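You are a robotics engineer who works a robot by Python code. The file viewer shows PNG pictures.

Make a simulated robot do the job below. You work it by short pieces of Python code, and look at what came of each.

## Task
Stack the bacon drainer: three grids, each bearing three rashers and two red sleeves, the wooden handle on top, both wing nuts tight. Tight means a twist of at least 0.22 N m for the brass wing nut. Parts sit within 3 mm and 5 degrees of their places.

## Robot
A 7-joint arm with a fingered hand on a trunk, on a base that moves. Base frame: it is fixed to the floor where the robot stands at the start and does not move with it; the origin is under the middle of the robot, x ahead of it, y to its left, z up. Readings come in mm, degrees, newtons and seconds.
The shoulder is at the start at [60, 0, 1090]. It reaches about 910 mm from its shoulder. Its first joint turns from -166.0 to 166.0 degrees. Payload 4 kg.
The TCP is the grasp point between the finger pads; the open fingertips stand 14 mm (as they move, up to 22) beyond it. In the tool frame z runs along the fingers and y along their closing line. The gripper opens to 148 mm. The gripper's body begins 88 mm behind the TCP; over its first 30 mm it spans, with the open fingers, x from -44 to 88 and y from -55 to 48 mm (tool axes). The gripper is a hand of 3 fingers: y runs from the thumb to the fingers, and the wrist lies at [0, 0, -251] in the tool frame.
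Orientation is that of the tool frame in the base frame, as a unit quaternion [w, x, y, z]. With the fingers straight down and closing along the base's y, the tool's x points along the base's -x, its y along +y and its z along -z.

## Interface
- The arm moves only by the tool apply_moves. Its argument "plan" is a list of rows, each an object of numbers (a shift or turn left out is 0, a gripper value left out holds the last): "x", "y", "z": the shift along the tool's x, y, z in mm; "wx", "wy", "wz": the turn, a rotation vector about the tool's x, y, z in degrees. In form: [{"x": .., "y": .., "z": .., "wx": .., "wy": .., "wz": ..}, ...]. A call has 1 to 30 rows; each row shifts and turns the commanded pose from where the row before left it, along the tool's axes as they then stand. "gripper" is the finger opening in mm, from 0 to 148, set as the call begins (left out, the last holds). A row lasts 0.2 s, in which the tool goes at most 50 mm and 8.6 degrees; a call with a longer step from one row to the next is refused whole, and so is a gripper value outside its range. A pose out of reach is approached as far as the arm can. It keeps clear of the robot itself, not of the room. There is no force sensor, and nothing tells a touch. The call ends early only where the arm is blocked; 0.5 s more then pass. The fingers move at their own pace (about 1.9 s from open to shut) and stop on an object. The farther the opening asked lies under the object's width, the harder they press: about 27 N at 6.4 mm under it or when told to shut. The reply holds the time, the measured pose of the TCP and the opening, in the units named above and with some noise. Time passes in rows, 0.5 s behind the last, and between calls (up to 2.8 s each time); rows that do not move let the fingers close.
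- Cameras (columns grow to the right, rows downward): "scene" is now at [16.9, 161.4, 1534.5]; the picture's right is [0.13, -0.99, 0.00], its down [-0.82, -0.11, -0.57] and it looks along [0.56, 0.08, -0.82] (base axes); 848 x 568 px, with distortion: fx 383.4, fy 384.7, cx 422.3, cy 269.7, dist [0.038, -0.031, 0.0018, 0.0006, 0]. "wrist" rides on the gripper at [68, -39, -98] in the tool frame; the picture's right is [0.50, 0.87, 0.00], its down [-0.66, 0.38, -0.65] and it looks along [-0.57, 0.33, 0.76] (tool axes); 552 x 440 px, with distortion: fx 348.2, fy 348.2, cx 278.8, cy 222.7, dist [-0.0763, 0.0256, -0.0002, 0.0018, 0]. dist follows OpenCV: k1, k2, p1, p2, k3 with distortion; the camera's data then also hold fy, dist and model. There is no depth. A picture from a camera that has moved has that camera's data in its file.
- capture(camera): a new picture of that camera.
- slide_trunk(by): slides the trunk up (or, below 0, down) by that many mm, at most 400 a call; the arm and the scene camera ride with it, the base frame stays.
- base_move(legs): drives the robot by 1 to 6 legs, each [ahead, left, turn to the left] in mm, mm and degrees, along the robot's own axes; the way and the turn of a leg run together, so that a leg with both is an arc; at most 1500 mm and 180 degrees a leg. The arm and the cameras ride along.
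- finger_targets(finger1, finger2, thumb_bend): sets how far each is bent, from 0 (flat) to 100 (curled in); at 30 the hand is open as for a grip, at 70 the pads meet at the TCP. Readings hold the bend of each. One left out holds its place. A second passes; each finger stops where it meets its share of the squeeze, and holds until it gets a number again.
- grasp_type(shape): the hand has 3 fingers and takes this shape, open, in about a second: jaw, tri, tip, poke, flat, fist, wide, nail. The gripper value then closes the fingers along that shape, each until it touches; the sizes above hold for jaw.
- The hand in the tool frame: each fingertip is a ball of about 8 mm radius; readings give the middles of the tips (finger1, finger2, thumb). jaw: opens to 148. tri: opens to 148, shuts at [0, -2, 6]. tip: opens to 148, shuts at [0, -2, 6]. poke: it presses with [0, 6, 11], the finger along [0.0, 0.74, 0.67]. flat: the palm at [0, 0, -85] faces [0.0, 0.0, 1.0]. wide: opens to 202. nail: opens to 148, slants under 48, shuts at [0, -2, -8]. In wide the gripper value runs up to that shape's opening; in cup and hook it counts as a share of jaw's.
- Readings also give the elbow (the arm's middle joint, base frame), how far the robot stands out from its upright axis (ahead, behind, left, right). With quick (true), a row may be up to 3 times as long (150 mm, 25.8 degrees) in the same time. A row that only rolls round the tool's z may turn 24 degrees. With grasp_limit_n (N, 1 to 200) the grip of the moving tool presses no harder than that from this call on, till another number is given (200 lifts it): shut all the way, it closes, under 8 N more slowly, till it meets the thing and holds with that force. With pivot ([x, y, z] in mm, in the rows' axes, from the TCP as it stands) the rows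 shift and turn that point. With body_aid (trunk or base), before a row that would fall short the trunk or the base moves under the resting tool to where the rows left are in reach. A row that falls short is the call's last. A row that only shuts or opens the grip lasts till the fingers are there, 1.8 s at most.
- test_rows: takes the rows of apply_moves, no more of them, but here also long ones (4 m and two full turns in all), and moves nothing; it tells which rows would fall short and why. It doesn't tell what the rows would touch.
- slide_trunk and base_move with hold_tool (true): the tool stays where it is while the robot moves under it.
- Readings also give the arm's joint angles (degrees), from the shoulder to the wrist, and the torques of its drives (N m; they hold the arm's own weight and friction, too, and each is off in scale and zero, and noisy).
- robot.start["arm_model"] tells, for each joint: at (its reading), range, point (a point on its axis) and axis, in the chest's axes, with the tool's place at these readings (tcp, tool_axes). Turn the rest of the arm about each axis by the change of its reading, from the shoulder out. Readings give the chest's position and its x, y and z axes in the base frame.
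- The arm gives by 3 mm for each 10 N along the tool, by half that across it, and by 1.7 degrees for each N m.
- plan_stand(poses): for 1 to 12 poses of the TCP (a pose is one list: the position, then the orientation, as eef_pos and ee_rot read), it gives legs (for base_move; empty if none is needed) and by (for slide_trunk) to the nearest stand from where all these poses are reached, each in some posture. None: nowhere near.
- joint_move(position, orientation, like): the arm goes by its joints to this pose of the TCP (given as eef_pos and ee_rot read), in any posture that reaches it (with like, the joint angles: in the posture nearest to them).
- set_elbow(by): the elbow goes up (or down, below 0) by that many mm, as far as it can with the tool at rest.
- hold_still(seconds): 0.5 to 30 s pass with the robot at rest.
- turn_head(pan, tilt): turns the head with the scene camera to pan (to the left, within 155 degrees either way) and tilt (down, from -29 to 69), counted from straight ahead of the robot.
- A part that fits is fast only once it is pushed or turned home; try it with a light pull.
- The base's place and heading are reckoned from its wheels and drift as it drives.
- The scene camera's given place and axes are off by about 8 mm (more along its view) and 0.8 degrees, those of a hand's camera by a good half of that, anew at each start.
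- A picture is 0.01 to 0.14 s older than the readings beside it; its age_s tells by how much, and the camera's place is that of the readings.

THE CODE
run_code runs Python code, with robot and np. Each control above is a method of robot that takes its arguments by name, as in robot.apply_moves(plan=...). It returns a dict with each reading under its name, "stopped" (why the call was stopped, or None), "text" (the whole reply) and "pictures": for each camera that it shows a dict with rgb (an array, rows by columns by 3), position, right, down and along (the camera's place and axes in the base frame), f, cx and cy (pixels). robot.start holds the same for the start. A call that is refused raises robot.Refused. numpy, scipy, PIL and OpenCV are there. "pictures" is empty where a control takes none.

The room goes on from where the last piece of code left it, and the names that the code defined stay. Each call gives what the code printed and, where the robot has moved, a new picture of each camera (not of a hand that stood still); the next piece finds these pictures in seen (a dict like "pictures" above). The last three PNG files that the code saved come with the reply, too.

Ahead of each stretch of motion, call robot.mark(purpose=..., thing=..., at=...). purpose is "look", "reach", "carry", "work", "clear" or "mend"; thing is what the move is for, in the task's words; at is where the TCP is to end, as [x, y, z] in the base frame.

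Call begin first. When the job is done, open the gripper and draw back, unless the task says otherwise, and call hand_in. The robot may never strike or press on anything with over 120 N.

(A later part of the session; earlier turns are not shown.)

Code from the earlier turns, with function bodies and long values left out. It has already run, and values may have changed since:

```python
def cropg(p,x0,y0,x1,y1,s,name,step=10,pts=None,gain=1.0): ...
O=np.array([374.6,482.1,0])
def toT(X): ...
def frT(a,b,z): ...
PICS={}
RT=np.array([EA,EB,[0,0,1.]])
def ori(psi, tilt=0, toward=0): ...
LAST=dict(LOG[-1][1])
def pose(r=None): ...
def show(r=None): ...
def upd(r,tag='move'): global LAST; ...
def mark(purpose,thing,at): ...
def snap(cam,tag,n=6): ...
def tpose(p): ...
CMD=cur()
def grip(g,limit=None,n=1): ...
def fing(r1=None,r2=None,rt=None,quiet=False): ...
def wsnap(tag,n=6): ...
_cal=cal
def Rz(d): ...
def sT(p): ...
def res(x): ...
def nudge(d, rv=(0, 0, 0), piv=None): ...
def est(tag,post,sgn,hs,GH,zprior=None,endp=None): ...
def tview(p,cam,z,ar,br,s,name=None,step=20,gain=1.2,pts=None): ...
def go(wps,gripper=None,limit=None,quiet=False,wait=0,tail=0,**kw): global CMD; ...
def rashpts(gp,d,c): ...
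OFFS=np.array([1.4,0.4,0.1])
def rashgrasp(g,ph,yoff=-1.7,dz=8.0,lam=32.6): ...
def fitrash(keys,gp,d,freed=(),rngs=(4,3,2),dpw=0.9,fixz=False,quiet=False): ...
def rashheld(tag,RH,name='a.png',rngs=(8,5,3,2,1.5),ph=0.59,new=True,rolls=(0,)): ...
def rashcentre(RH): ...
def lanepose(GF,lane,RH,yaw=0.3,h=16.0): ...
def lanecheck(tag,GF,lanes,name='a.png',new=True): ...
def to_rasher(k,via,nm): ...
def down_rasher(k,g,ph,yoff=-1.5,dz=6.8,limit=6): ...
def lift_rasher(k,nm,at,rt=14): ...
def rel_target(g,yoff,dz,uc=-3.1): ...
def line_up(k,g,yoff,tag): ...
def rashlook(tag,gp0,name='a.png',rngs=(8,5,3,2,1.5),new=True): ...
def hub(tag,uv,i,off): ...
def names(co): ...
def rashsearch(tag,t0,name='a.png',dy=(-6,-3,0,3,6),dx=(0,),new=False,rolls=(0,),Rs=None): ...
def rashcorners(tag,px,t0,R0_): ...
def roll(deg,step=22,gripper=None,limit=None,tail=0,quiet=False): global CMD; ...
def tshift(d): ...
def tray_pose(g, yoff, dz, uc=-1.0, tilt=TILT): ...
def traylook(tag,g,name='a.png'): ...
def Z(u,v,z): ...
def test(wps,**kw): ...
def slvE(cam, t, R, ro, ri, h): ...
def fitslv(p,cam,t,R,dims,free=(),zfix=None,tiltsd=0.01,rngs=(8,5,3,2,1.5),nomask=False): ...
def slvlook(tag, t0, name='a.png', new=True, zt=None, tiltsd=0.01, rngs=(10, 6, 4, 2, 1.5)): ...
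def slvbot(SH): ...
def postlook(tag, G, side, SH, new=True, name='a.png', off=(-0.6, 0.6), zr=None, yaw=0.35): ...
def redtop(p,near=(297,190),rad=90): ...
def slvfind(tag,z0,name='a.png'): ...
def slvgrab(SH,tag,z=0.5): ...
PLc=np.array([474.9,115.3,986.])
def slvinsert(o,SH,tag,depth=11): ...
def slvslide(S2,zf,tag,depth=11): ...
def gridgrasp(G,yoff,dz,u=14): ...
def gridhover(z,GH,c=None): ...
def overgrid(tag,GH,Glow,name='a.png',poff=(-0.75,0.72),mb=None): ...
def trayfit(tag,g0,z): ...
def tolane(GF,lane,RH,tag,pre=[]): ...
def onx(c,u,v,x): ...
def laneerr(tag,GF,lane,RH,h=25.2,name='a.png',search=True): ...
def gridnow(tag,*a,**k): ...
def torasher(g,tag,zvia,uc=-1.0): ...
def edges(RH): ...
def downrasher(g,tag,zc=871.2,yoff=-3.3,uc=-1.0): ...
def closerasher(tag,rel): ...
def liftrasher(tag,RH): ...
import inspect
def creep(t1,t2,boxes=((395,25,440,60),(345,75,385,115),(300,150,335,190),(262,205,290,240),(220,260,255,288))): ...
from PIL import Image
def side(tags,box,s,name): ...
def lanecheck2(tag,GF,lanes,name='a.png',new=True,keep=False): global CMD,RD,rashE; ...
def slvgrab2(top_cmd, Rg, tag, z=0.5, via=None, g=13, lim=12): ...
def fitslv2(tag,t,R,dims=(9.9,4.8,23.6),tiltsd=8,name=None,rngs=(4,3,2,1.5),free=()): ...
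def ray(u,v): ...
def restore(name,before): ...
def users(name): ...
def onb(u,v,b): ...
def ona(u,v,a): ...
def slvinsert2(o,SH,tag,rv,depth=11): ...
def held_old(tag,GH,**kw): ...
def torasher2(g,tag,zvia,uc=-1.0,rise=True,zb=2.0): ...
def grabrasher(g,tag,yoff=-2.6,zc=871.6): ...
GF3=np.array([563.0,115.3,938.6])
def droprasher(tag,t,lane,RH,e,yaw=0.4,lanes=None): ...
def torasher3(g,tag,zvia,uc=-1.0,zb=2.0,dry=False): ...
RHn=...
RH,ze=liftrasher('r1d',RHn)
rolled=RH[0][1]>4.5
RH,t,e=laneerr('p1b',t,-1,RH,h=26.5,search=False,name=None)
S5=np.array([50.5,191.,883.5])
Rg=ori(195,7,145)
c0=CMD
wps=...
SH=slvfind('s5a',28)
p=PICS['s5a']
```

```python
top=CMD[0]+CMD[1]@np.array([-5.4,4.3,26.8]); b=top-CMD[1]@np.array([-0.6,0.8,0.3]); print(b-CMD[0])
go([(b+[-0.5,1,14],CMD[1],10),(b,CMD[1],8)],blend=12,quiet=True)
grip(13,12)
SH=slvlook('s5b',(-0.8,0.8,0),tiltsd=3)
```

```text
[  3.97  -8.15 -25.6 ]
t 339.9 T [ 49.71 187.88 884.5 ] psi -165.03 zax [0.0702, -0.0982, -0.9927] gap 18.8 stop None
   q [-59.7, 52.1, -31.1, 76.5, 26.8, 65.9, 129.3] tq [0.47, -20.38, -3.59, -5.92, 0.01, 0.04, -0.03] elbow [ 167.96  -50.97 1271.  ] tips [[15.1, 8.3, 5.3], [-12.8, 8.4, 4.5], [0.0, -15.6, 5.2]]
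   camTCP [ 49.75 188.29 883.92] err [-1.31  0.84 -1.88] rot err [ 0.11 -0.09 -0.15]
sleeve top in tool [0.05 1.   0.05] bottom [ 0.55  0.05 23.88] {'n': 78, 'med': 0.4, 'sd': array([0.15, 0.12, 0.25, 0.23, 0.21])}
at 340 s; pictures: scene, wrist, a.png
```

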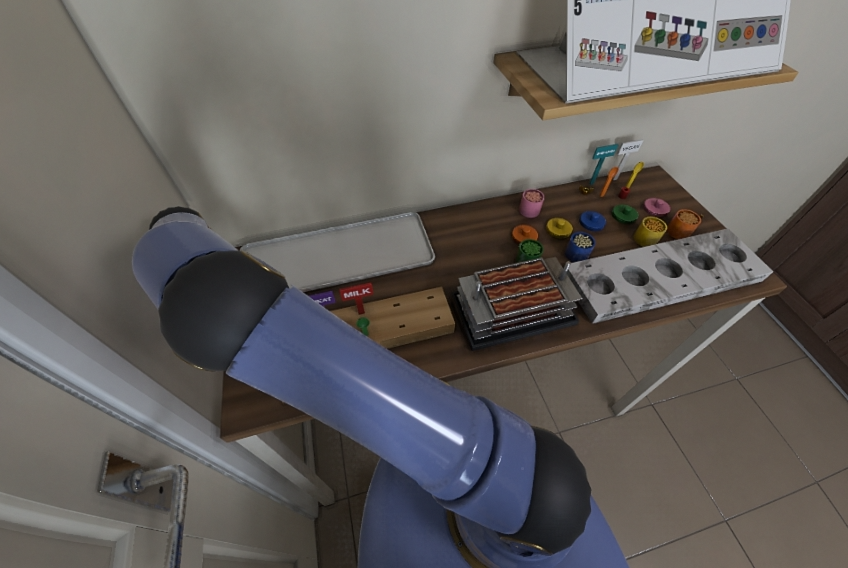

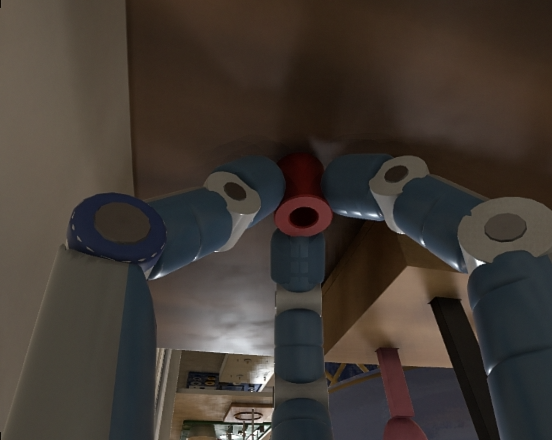

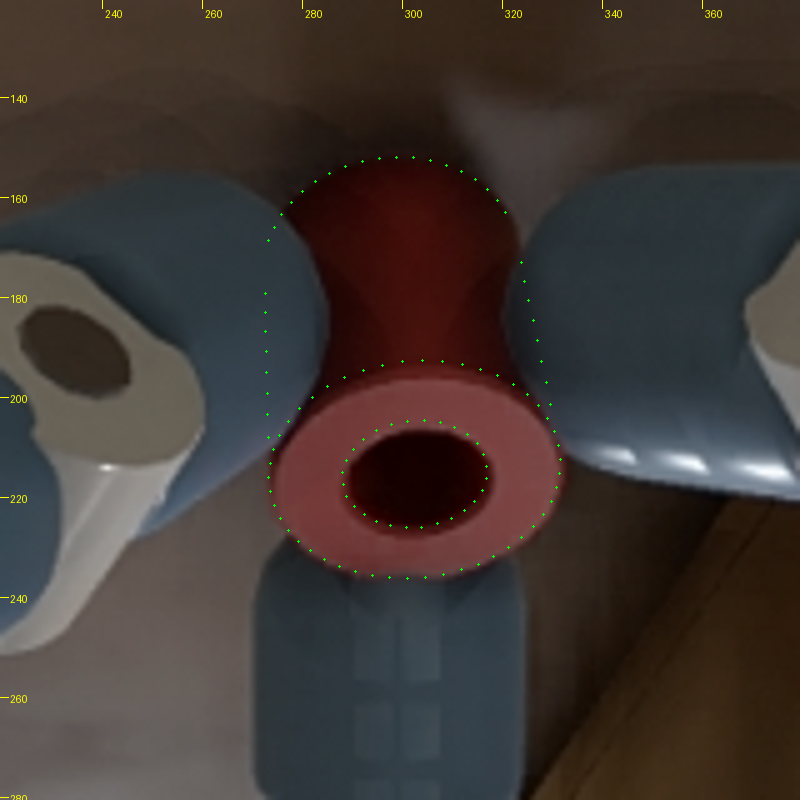

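```python
tR=ori(90); tg=PLc+[0.5,-1.2,14]-tR@slvbot(SH)-OFFS
mark('carry','red sleeve',(PLc[0],PLc[1],963))
wps=[(CMD[0]+[-2,6,24],CMD[1],12),(np.array([52,250,945.]),ori(188,6,145),32),(np.array([330,250,995.]),ori(128),46),(tg+[-14,16,10],tR,38),(tg,tR,12)]
go(wps,tail=1)
SH=slvlook('s5c',SH[0],tiltsd=3,name='b.png'); print('lean in table',np.degrees((CMD[1]@SH[1][:,2])[:2]))
o=postlook('s5c',(563.0,115.3,938.4),-1,SH,new=False,off=(0.3,-0.4))
```

```text
t 344.4 T [ 472.4   114.63 1023.1 ] psi 90.15 zax [0.0004, 0.0028, -1.0] gap 17.9 stop None
   q [-13.0, 1.5, -25.5, 122.6, 0.9, 55.9, -13.3] tq [0.47, -7.45, 0.33, -6.32, 0.0, -0.07, -0.01] elbow [ 409.01 -164.1  1425.2 ] tips [[15.1, 8.3, 5.3], [-11.5, 7.2, 4.3], [0.7, -13.7, 4.7]]
   rows 21 camTCP [ 473.44  115.18 1023.31] err [-1.12  1.54 -0.47] rot err [ 0.18  0.01 -0.16]
sleeve top in tool [-0.4   2.1   0.09] bottom [ 0.95  1.02 23.88] {'n': 80, 'med': 0.27, 'sd': array([0.15, 0.11, 0.21, 0.27, 0.25])}
lean in table [3.24 2.59]
grid [562.33 116.41 937.85] n 157 post-hole [ 0.26 -0.35] n 43 | post top - sleeve bottom [  2.11  -0.79 -13.99]
at 344 s; pictures: scene, wrist, b.png, a.png
```

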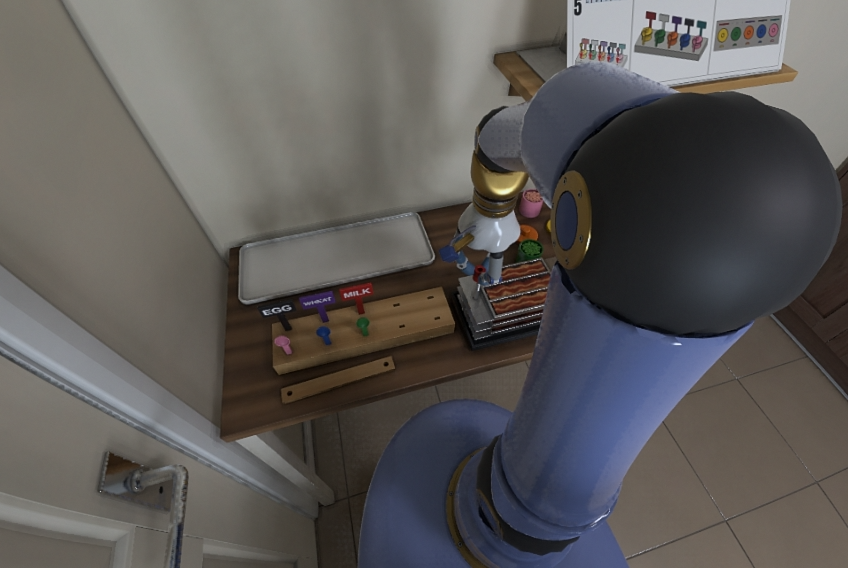

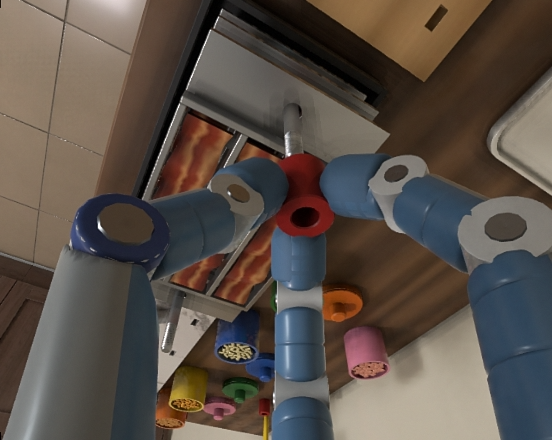

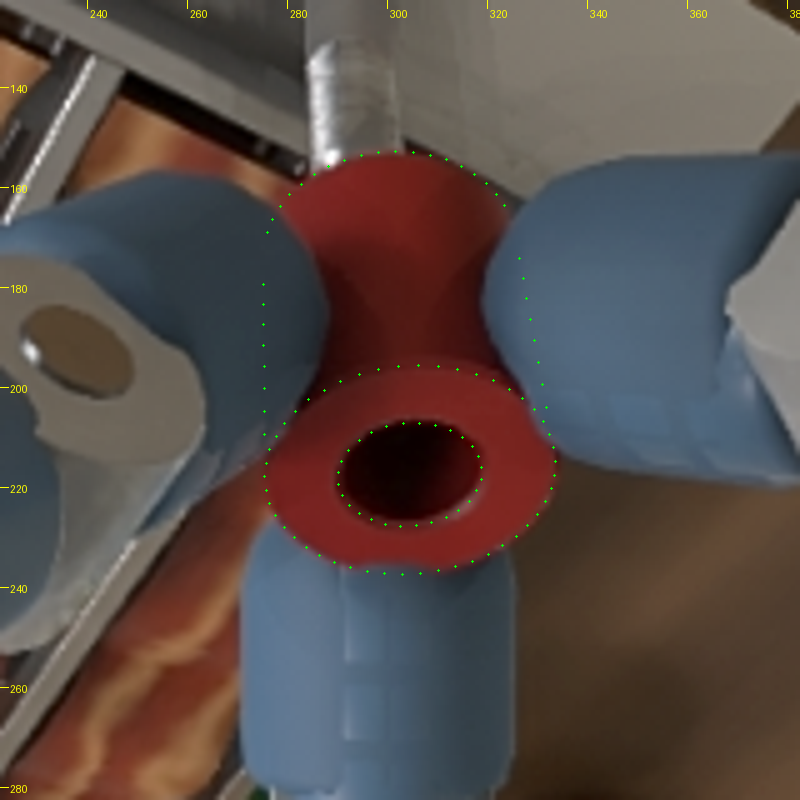

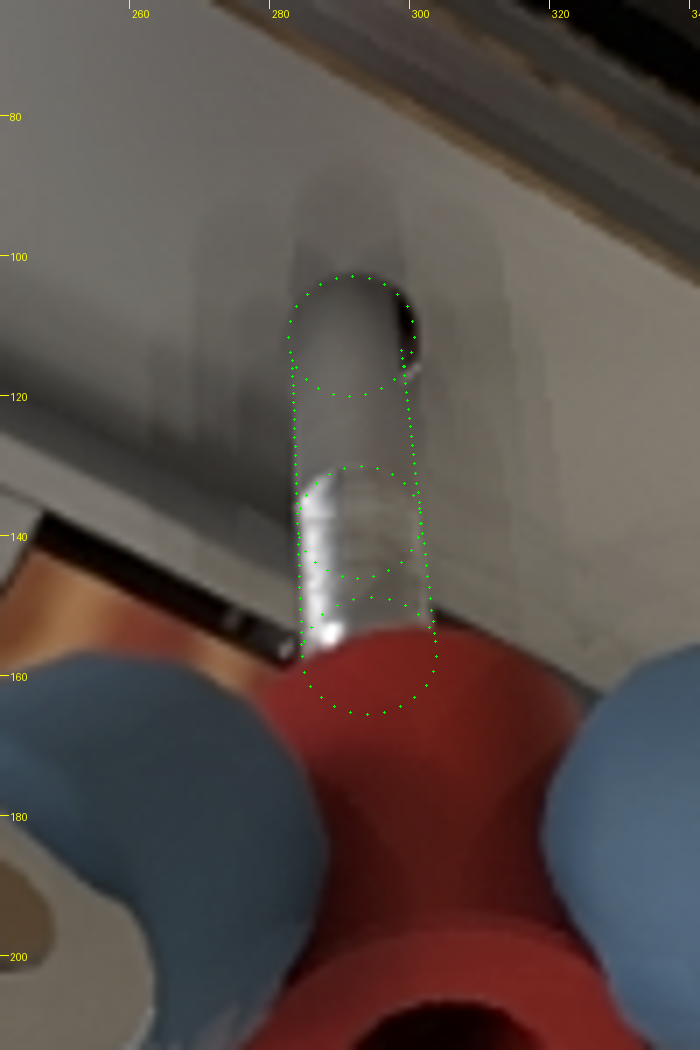

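```python
SH2,ok=slvinsert2(o+[-0.2,0,0],SH,'s5d',(2.6,-2.8,0))
if ok: slvslide(SH2,938.2,'s5e')
```

```text
t 345.9 T [473.47 113.28 998.6 ] psi 90.22 zax [0.0488, 0.0416, -0.9979] gap 18.0 stop None
   q [-13.6, 1.8, -24.7, 127.7, -2.1, 47.8, -9.8] tq [0.48, -8.1, 0.42, -6.34, -0.06, -0.22, 0.01] elbow [ 405.26 -163.75 1423.  ] tips [[15.1, 8.3, 5.3], [-12.5, 8.0, 3.9], [0.7, -13.7, 4.7]]
   rows 7 camTCP [475.07 112.24 997.2 ] err [-0.23  0.47 -1.54] rot err [-0.27 -0.13 -0.11]
sleeve top in tool [-0.16  2.34 -0.04] bottom [ 0.84  0.83 23.75] {'n': 82, 'med': 0.17, 'sd': array([0.13, 0.1 , 0.19, 0.23, 0.22])}
change in grip 0.26 z lag -1.5
t 347.6 T [474.11 112.99 965.2 ] psi 90.22 zax [0.0488, 0.0416, -0.9979] gap 18.0 stop None
   q [-12.8, 5.8, -24.5, 130.6, 0.2, 41.2, -11.9] tq [0.6, -8.85, -0.13, -6.08, -0.12, -0.13, -0.03] elbow [ 401.41 -141.63 1421.2 ] tips [[15.1, 8.3, 5.3], [-12.5, 8.0, 3.9], [0.7, -13.7, 4.7]]
   rows 6 camTCP [475.29 111.94 963.68] err [-0.01  0.17 -0.66] rot err [-0.1  -0.02 -0.15]
sleeve top in tool [ 0.56  2.02 -0.63] bottom [ 0.76  0.79 23.19] {'n': 74, 'med': 0.25, 'sd': array([0.15, 0.12, 0.22, 0.24, 0.25])}
grid (command frame) [564.51 115.47 938.54] yaw 0.37 {'med': 0.11484459482375137, 'n': 144, 'sd': array([0.1 , 0.05, 0.11, 0.11, 0.05, 0.04])}
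sleeve bottom above flange 2.704103601809834
at 348 s; pictures: scene, wrist, a.png
```

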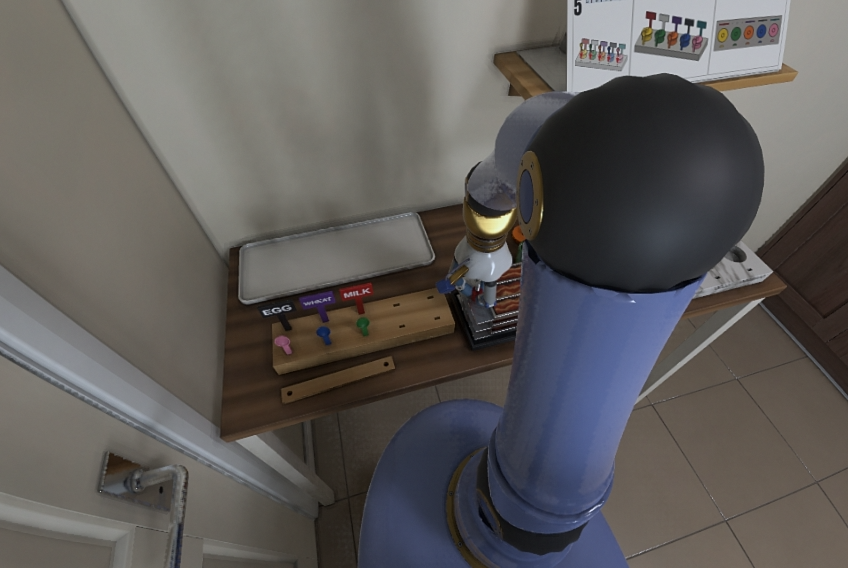

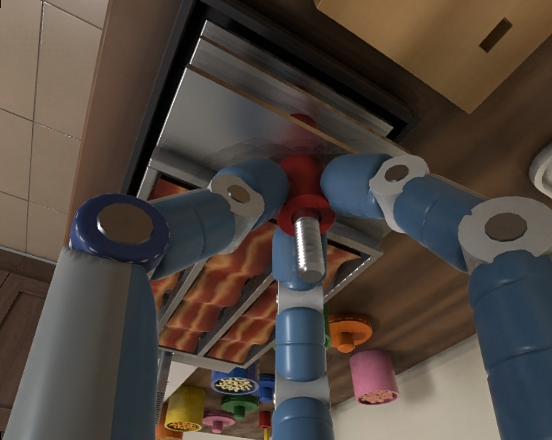

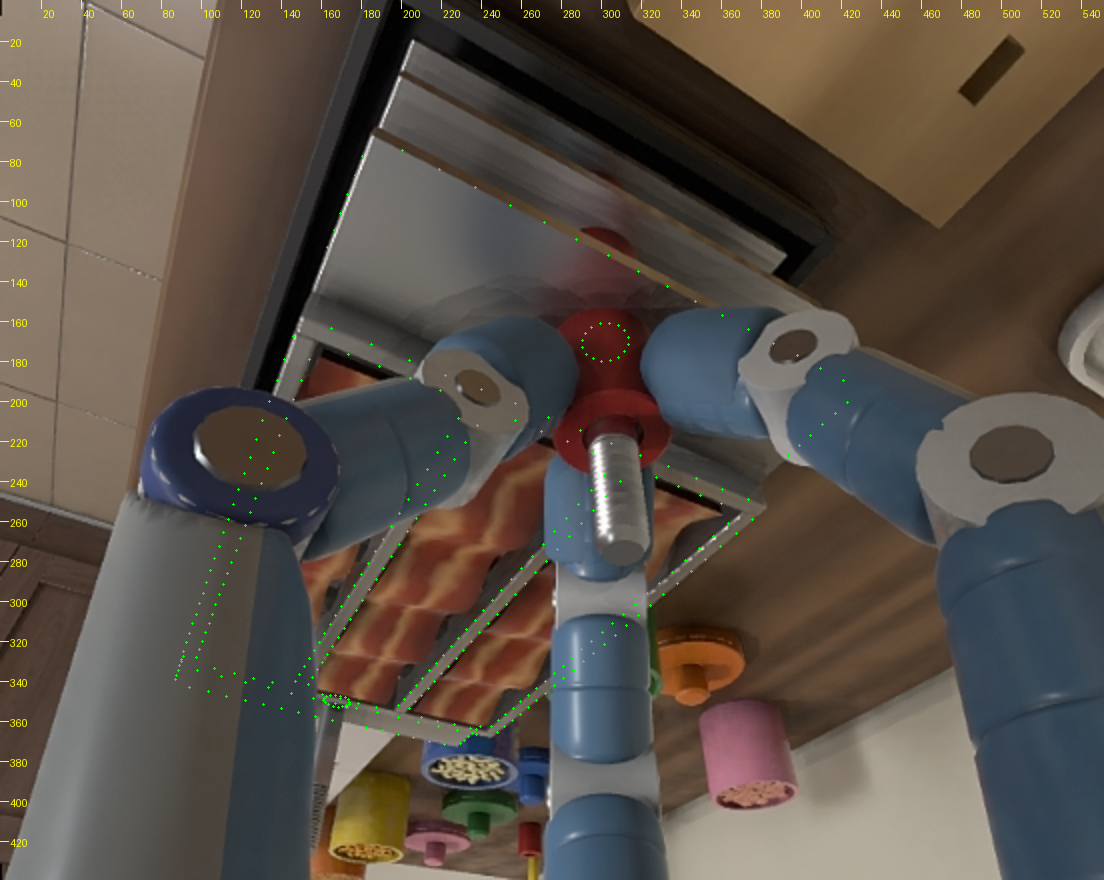

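```python
mark('clear','red sleeve',(490,120,1030))
go([(CMD[0]+[0,0,44],CMD[1],16),(CMD[0]+[6,4,66],ori(90),20)],gripper=40,wait=1,blend=15,tail=1)
p=wsnap('s5f'); s=snap('scene','c5s',16)
cropg(s,480,30,800,330,5,'a.png',gain=1.3)
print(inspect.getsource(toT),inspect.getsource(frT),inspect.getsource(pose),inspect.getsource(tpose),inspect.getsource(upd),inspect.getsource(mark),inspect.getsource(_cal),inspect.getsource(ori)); print(O,RT)
print(robot.start['arm_model']); print(LAST['text'])
```

```text
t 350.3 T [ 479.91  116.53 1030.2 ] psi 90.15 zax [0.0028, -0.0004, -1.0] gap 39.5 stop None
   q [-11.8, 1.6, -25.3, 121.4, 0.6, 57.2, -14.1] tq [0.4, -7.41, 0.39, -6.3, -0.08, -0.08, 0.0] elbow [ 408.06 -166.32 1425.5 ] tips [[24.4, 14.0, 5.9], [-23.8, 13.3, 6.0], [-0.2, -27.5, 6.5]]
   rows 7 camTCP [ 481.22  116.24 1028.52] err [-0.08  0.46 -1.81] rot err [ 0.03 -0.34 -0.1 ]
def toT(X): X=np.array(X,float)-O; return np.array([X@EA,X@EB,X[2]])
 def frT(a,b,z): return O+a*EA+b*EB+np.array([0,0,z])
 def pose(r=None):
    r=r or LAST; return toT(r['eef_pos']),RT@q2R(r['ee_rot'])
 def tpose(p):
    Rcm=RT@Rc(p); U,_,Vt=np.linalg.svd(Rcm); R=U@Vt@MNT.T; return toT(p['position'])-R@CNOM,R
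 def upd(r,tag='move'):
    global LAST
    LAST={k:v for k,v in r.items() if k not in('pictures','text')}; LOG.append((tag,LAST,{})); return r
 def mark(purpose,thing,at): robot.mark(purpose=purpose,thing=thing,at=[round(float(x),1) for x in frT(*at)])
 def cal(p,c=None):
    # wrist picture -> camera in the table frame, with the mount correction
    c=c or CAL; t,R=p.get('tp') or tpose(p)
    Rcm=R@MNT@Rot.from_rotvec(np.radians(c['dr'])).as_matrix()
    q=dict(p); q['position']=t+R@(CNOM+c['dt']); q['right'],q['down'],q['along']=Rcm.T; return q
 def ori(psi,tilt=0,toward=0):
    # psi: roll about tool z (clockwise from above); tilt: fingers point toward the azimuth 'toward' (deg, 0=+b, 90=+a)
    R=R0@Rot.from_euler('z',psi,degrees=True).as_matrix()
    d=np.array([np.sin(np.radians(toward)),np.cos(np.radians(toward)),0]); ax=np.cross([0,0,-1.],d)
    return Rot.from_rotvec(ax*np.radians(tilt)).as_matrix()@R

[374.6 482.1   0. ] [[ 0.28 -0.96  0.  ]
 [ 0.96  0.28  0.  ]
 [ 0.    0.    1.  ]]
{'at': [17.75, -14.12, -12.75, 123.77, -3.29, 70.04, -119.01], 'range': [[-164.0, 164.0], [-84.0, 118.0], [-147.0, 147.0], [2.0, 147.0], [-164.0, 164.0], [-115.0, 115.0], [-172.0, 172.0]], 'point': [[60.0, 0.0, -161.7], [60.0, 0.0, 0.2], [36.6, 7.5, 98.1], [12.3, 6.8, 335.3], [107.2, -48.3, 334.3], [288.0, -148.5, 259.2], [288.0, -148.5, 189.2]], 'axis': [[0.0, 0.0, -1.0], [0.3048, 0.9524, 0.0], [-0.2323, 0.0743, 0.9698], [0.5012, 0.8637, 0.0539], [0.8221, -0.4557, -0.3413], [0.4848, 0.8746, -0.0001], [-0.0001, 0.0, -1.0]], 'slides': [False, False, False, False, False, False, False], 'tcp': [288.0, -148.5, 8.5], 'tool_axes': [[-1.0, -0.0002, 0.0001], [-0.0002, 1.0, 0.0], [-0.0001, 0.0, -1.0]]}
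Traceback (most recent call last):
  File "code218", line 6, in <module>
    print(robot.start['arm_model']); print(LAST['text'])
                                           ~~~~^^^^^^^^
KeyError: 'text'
at 350 s; pictures: scene, wrist, a.png
```

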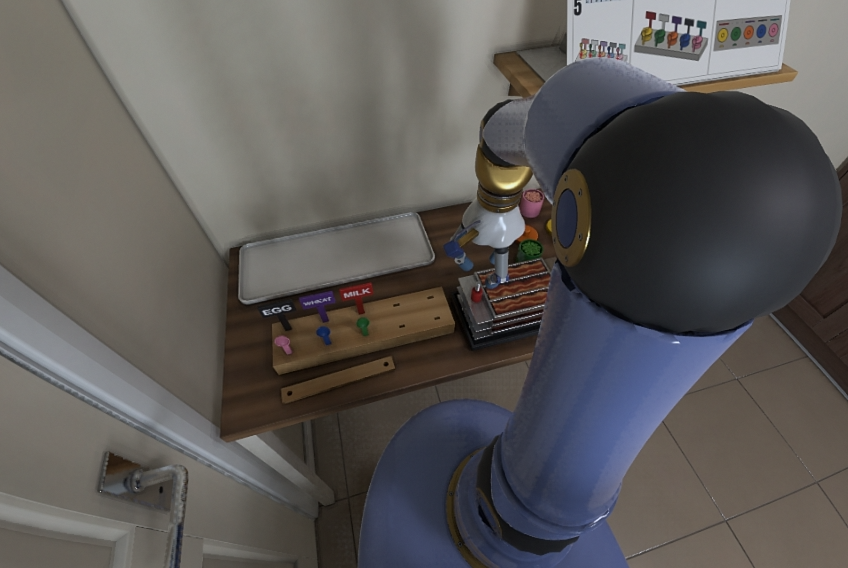

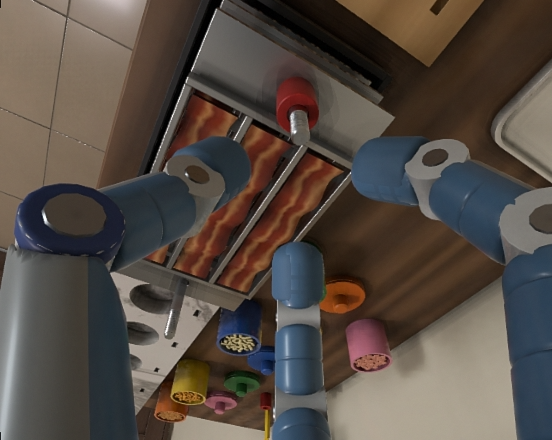

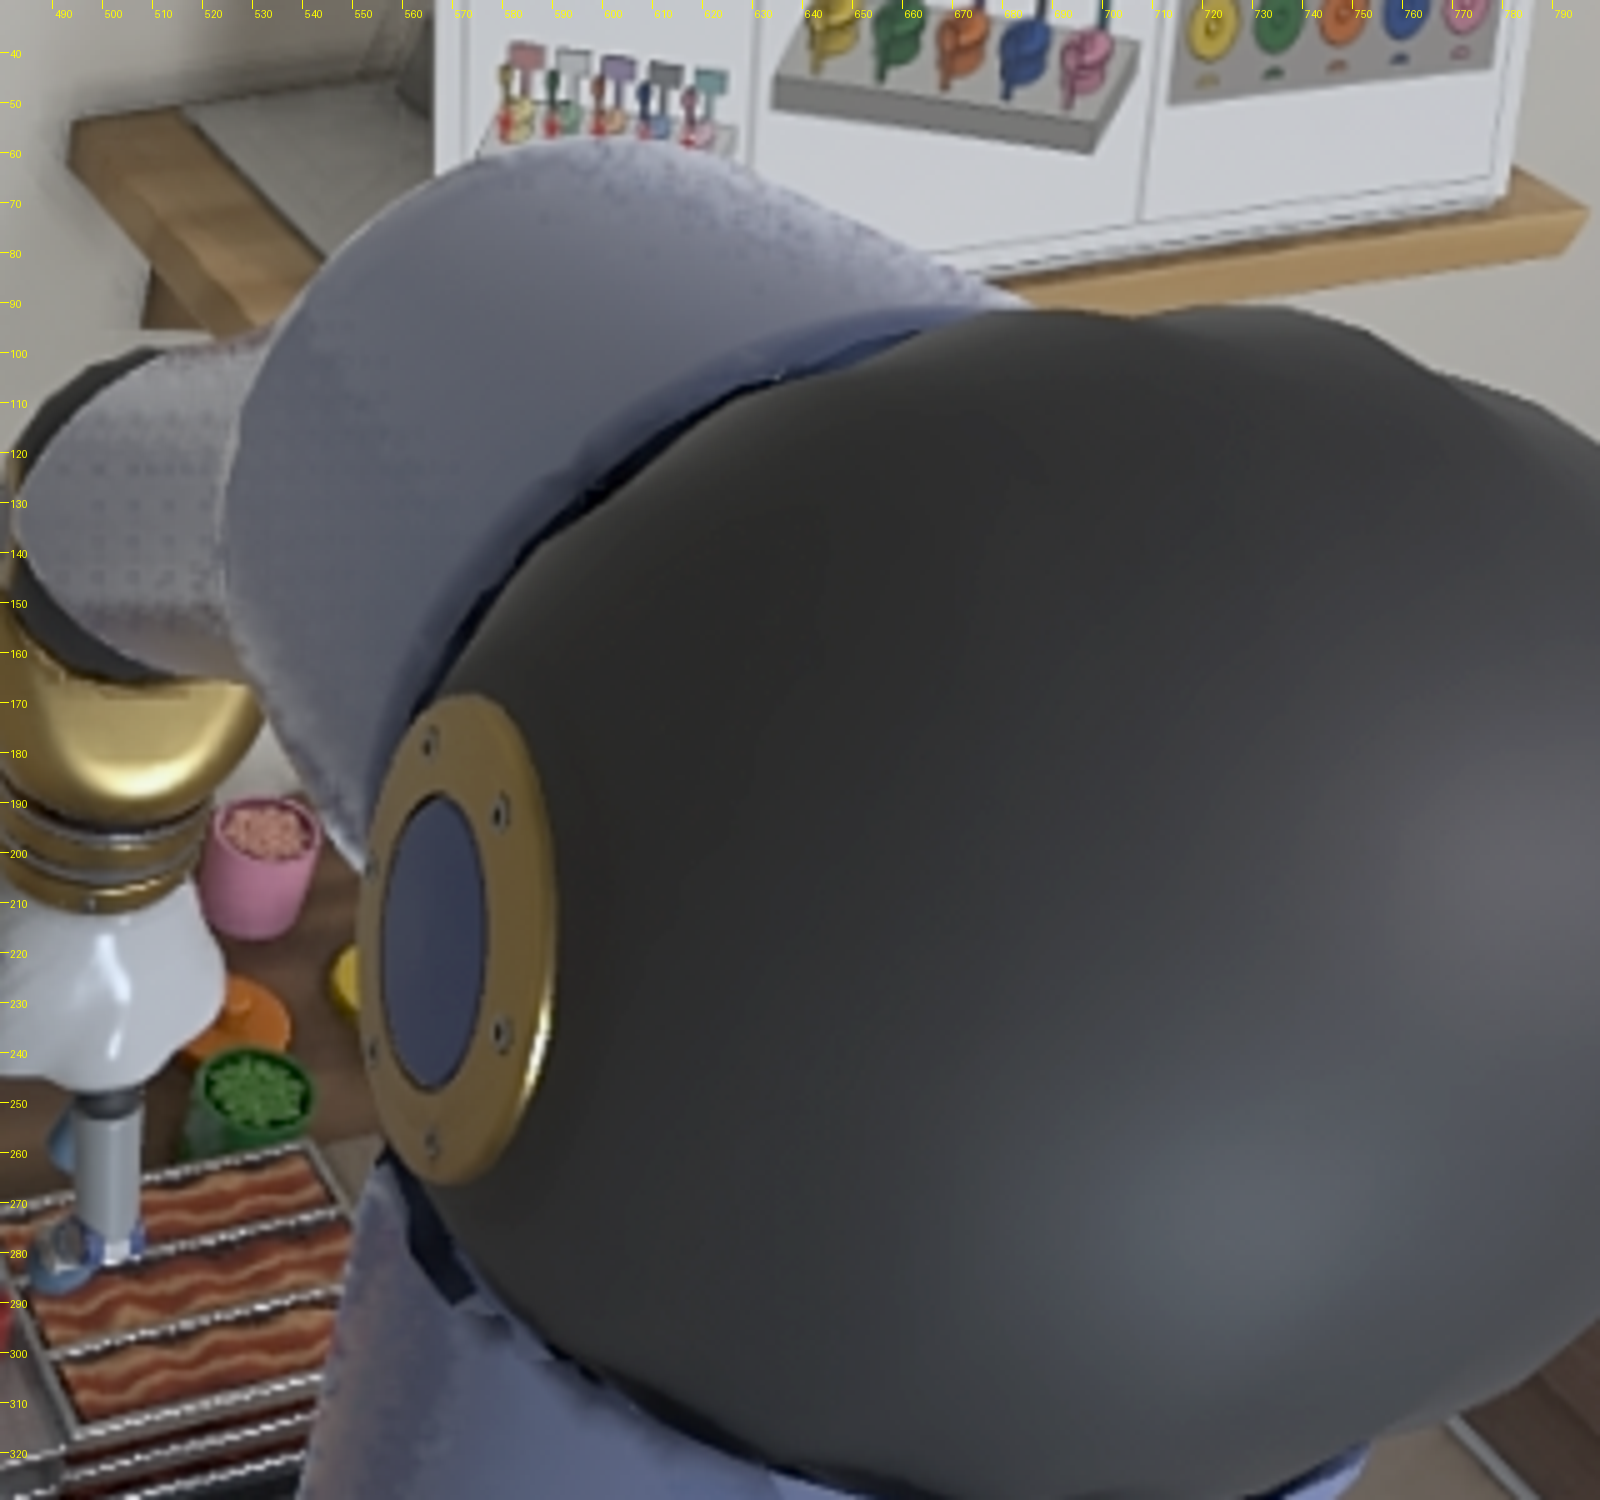

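```python
for k_,p in PICS.items():
    if p['rgb'].shape[1]==848: q=sT(p); print(k_,q['position'].round(0),q['along'].round(2))
cropg(PICS['c3s'],480,30,810,330,5,'a.png',gain=1.3)
cropg(PICS['s2c'],180,280,460,440,6,'b.png',gain=1.3)
cropg(PICS['s2e'],330,370,450,440,12,'c.png',gain=1.3)
print(LAST.keys()); print({k:LAST[k] for k in LAST if k not in('joint angles','joint torques')})
```

```text
S2 [ 271. -251. 1539.] [ 0.16  0.59 -0.79]
S3 [ 271. -251. 1539.] [ 0.16  0.59 -0.79]
S4 [ 271. -251. 1539.] [ 0.16  0.59 -0.79]
S11 [ 271. -251. 1539.] [ 0.16  0.59 -0.79]
S12 [ 271. -251. 1539.] [ 0.16  0.59 -0.79]
S13 [ 271. -251. 1539.] [ 0.16  0.59 -0.79]
S16 [ 271. -251. 1538.] [ 0.16  0.59 -0.79]
S20 [ 271. -251. 1538.] [ 0.16  0.59 -0.79]
S24 [ 271. -251. 1539.] [ 0.16  0.59 -0.79]
c0s [ 271. -251. 1539.] [ 0.16  0.59 -0.79]
c1s [ 271. -251. 1540.] [ 0.16  0.59 -0.79]
c2s [ 271. -251. 1539.] [ 0.16  0.59 -0.79]
g2ds [ 271. -251. 1539.] [ 0.16  0.59 -0.79]
c3s [ 271. -251. 1540.] [ 0.16  0.59 -0.79]
c4s [ 271. -251. 1540.] [ 0.16  0.59 -0.79]
c5s [ 271. -252. 1539.] [ 0.16  0.59 -0.79]
dict_keys(['stopped', 't', 'eef_pos', 'ee_rot', 'finger_gap', 'shape', 'bend', 'fingertips', 'joint angles', 'joint torques', 'elbow', "joints allow a turn about the tool's z of", 'trunk travel left (down, up)', 'robot x, y, heading', 'stands out', 'chest position', 'chest axes', 'head pan, tilt'])
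{'stopped': None, 't': 350.3, 'eef_pos': [618.9, 52.9, 1030.2], 'ee_rot': [0.001, 0.603, 0.798, -0.001], 'finger_gap': 39.5, 'shape': 'jaw', 'bend': [59.0, 60.0, 59.0], 'fingertips': [[24.4, 14.0, 5.9], [-23.8, 13.3, 6.0], [-0.2, -27.5, 6.5]], 'elbow': [327.2, 44.0, 1425.5], "joints allow a turn about the tool's z of": [180.0, -150.0], 'trunk travel left (down, up)': [-525.0, 65.0], 'robot x, y, heading': [225.8, 24.8, 15.5], 'stands out': [437.0, 353.0, 321.0, 291.0], 'chest position': [224.6, 22.7, 1089.6], 'chest axes': [[0.963, 0.2693, 0.0001], [-0.2693, 0.963, 0.0], [-0.0001, 0.0, 1.0]], 'head pan, tilt': [-15.0, 52.0]}
at 350 s; pictures: a.png, b.png, c.png
```

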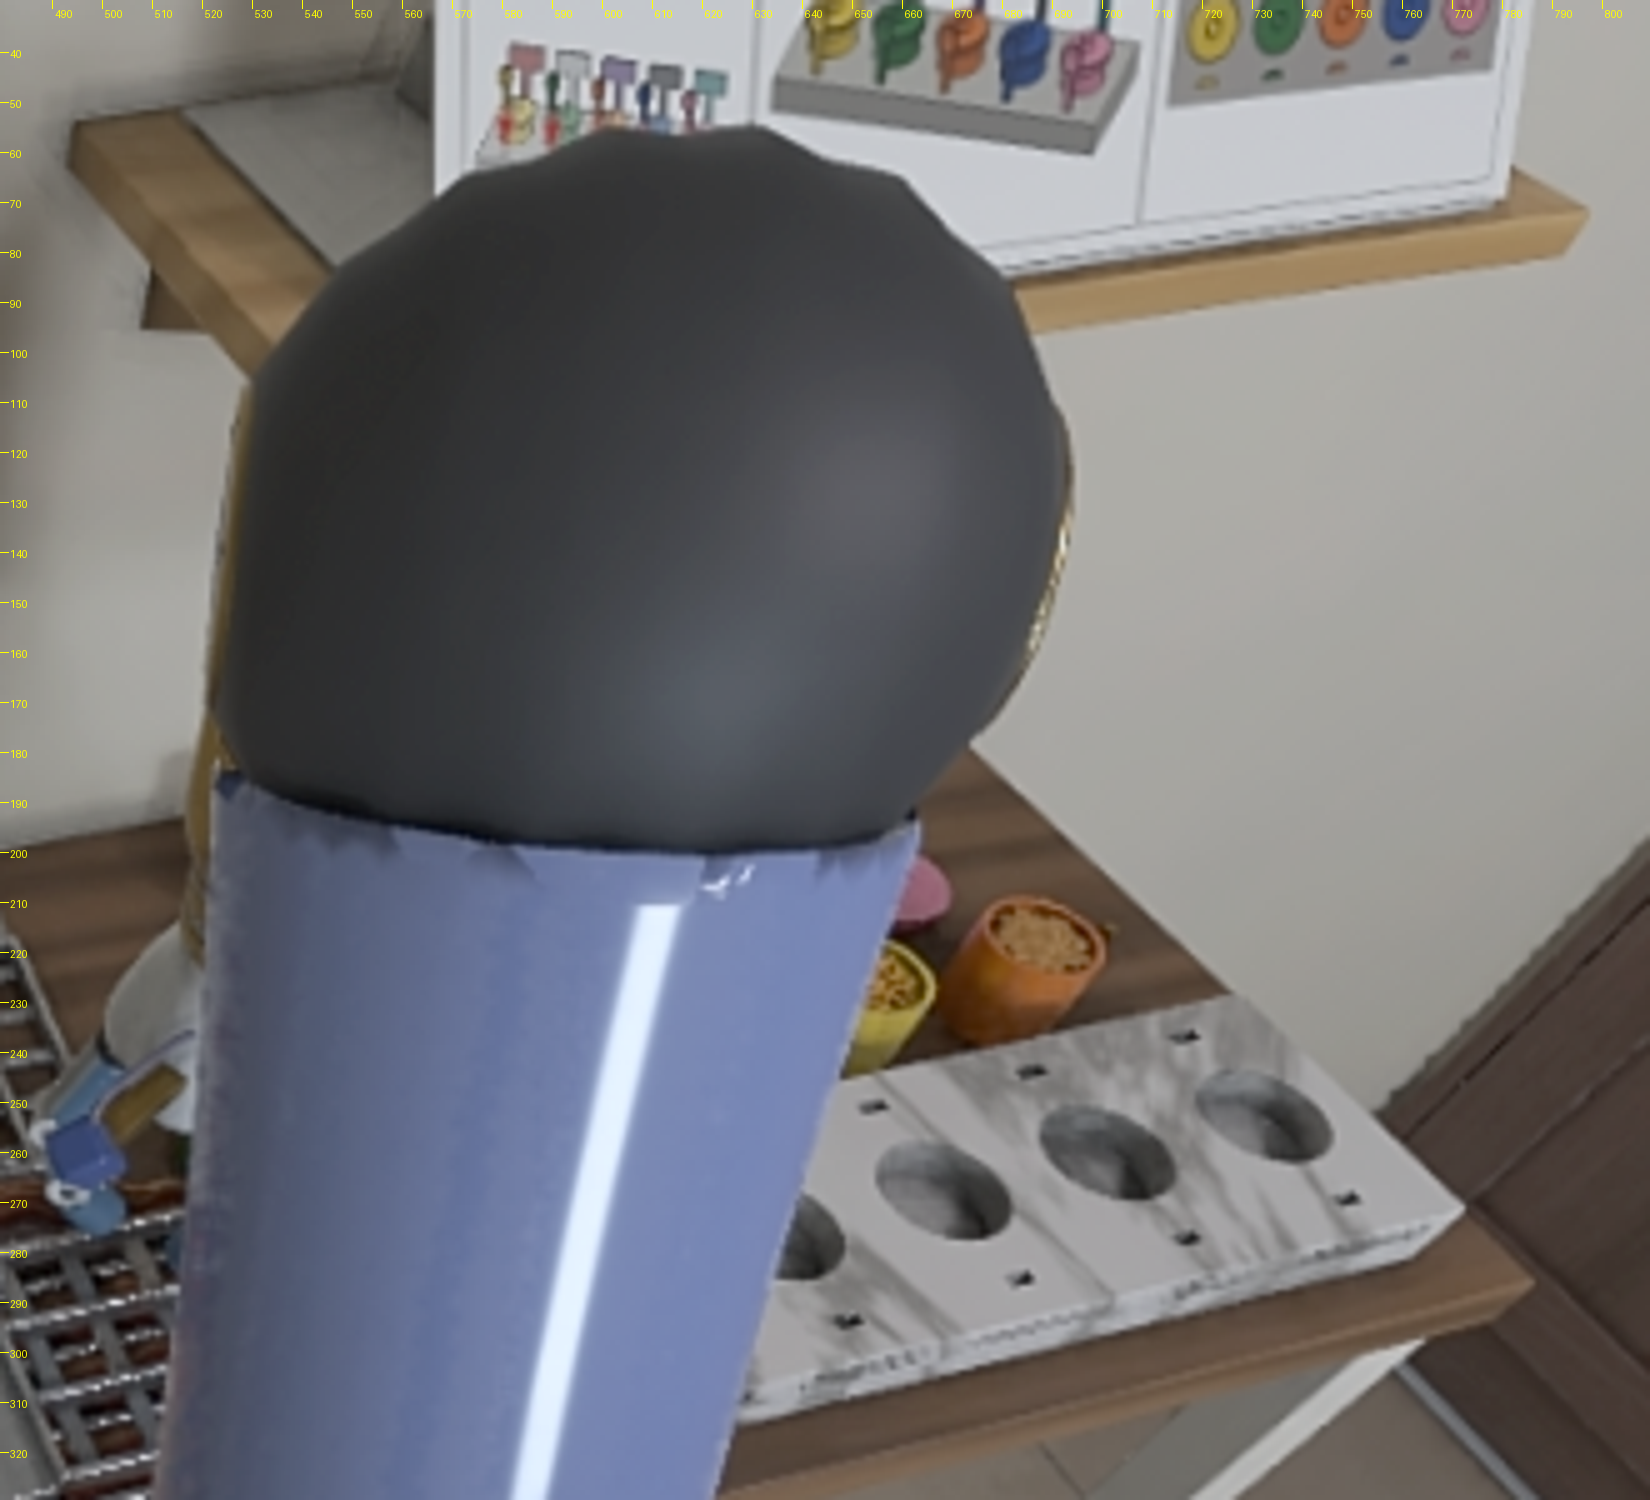

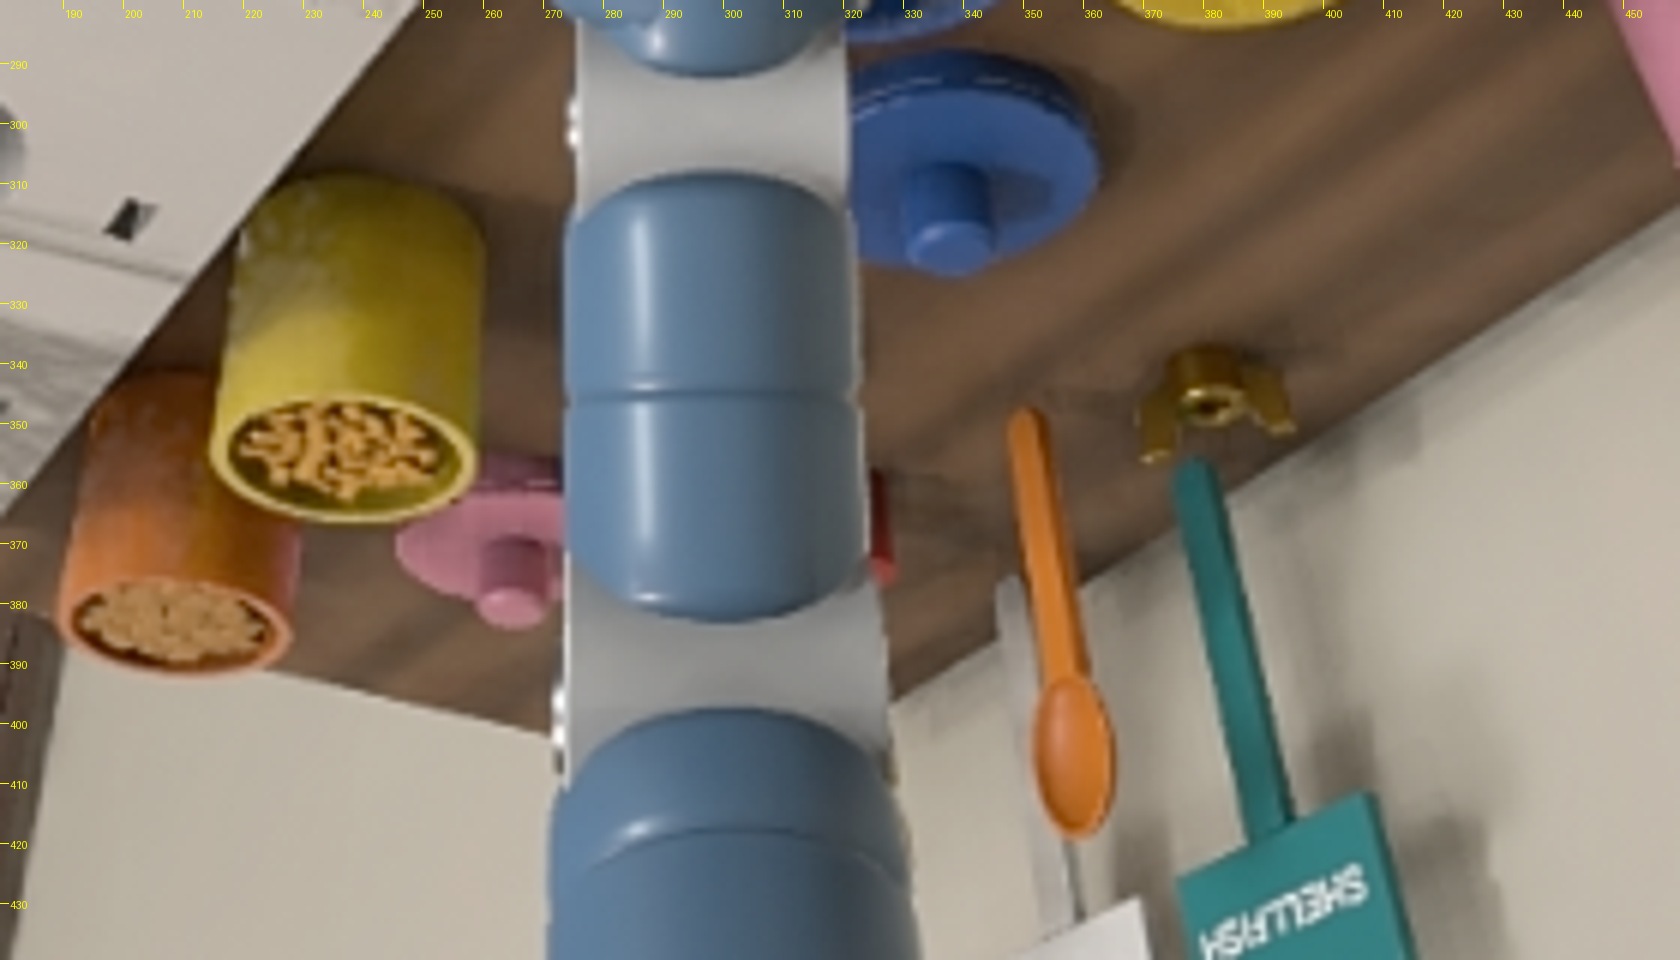

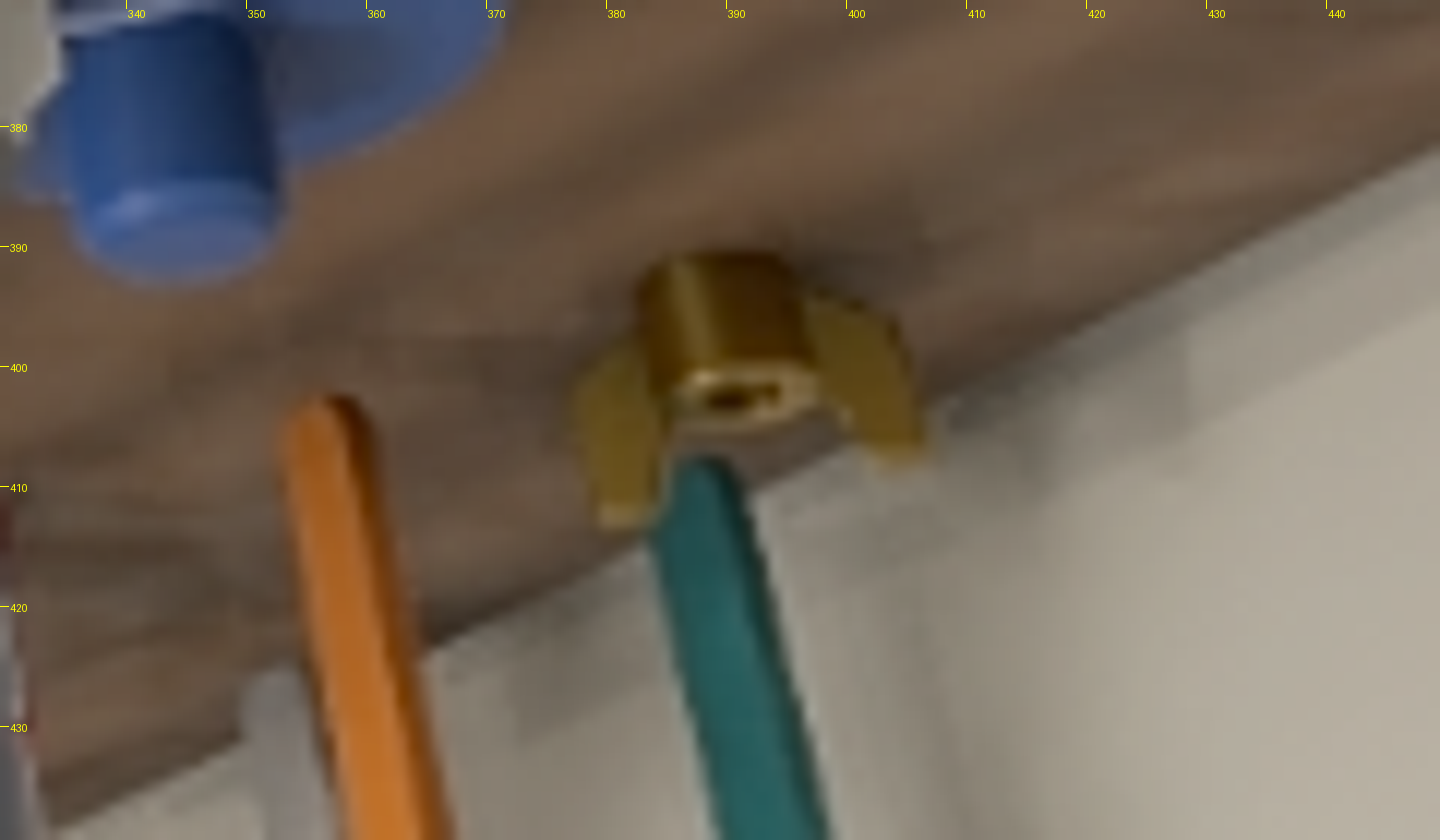

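```python
mark('reach','red sleeve',(965,355,884))
r=robot.base_move(legs=[[0,-300,0]],hold_tool=True); upd(r); print(r['text'][:300]); show()
r=robot.slide_trunk(by=-200,hold_tool=True); upd(r); print(r['text'][:300]); show()
print(LAST['robot x, y, heading'],toT([*LAST['robot x, y, heading'][:2],0]),LAST['chest position'])
p=wsnap('b2w'); s=snap('scene','b2s',16); print(p['tp'][0],CMD[0])
Image.fromarray(s['rgb']).resize((1696,1136),Image.LANCZOS).save('a.png')
```

```text
t: 356.8
eef_pos: [621.3, 49.6, 1029.8]
ee_rot: [0.001, 0.606, 0.796, -0.002]
finger_gap: 39.5
shape: jaw
bend: [59.0, 60.0, 59.0]
fingertips: [[24.4, 14.0, 5.9], [-23.8, 13.3, 6.0], [-0.2, -27.5, 6.5]]
joint angles: [-40.2, 11.0, -6.6, 109.5, 1.3, 59.7, 32.8]
joint torques: [0.11, -11.08, 0.57, -6.
t 356.8 T [ 483.75  117.93 1029.8 ] psi 90.56 zax [0.004, -0.002, -1.0] gap 39.5 stop None
   q [-40.2, 11.0, -6.6, 109.5, 1.3, 59.7, 32.8] tq [0.11, -11.08, 0.57, -6.39, 0.04, -0.08, 0.01] elbow [ 642.32 -131.54 1412.3 ] tips [[24.4, 14.0, 5.9], [-23.8, 13.3, 6.0], [-0.2, -27.5, 6.5]]
t: 360.2
eef_pos: [620.8, 49.9, 1030.5]
ee_rot: [0.001, 0.606, 0.796, -0.002]
finger_gap: 39.5
shape: jaw
bend: [59.0, 60.0, 59.0]
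fingertips: [[24.4, 14.0, 5.9], [-23.8, 13.3, 6.0], [-0.2, -27.5, 6.5]]
joint angles: [-40.5, 7.0, -7.1, 79.0, 0.7, 94.2, 33.3]
joint torques: [0.61, -10.57, 0.53, -6.87
t 360.2 T [ 483.32  117.53 1030.5 ] psi 90.56 zax [0.004, -0.002, -1.0] gap 39.5 stop None
   q [-40.5, 7.0, -7.1, 79.0, 0.7, 94.2, 33.3] tq [0.61, -10.57, 0.53, -6.87, 0.0, -0.08, -0.02] elbow [ 657.74 -151.05 1223.3 ] tips [[24.4, 14.0, 5.9], [-23.8, 13.3, 6.0], [-0.2, -27.5, 6.5]]
[300.3, -270.8, 15.3] [ 703.25 -278.95    0.  ] [306.2, -267.9, 893.0]
[ 484.65  117.69 1029.58] [ 481.3   115.77 1030.34]
at 360 s; pictures: scene, wrist, a.png
```

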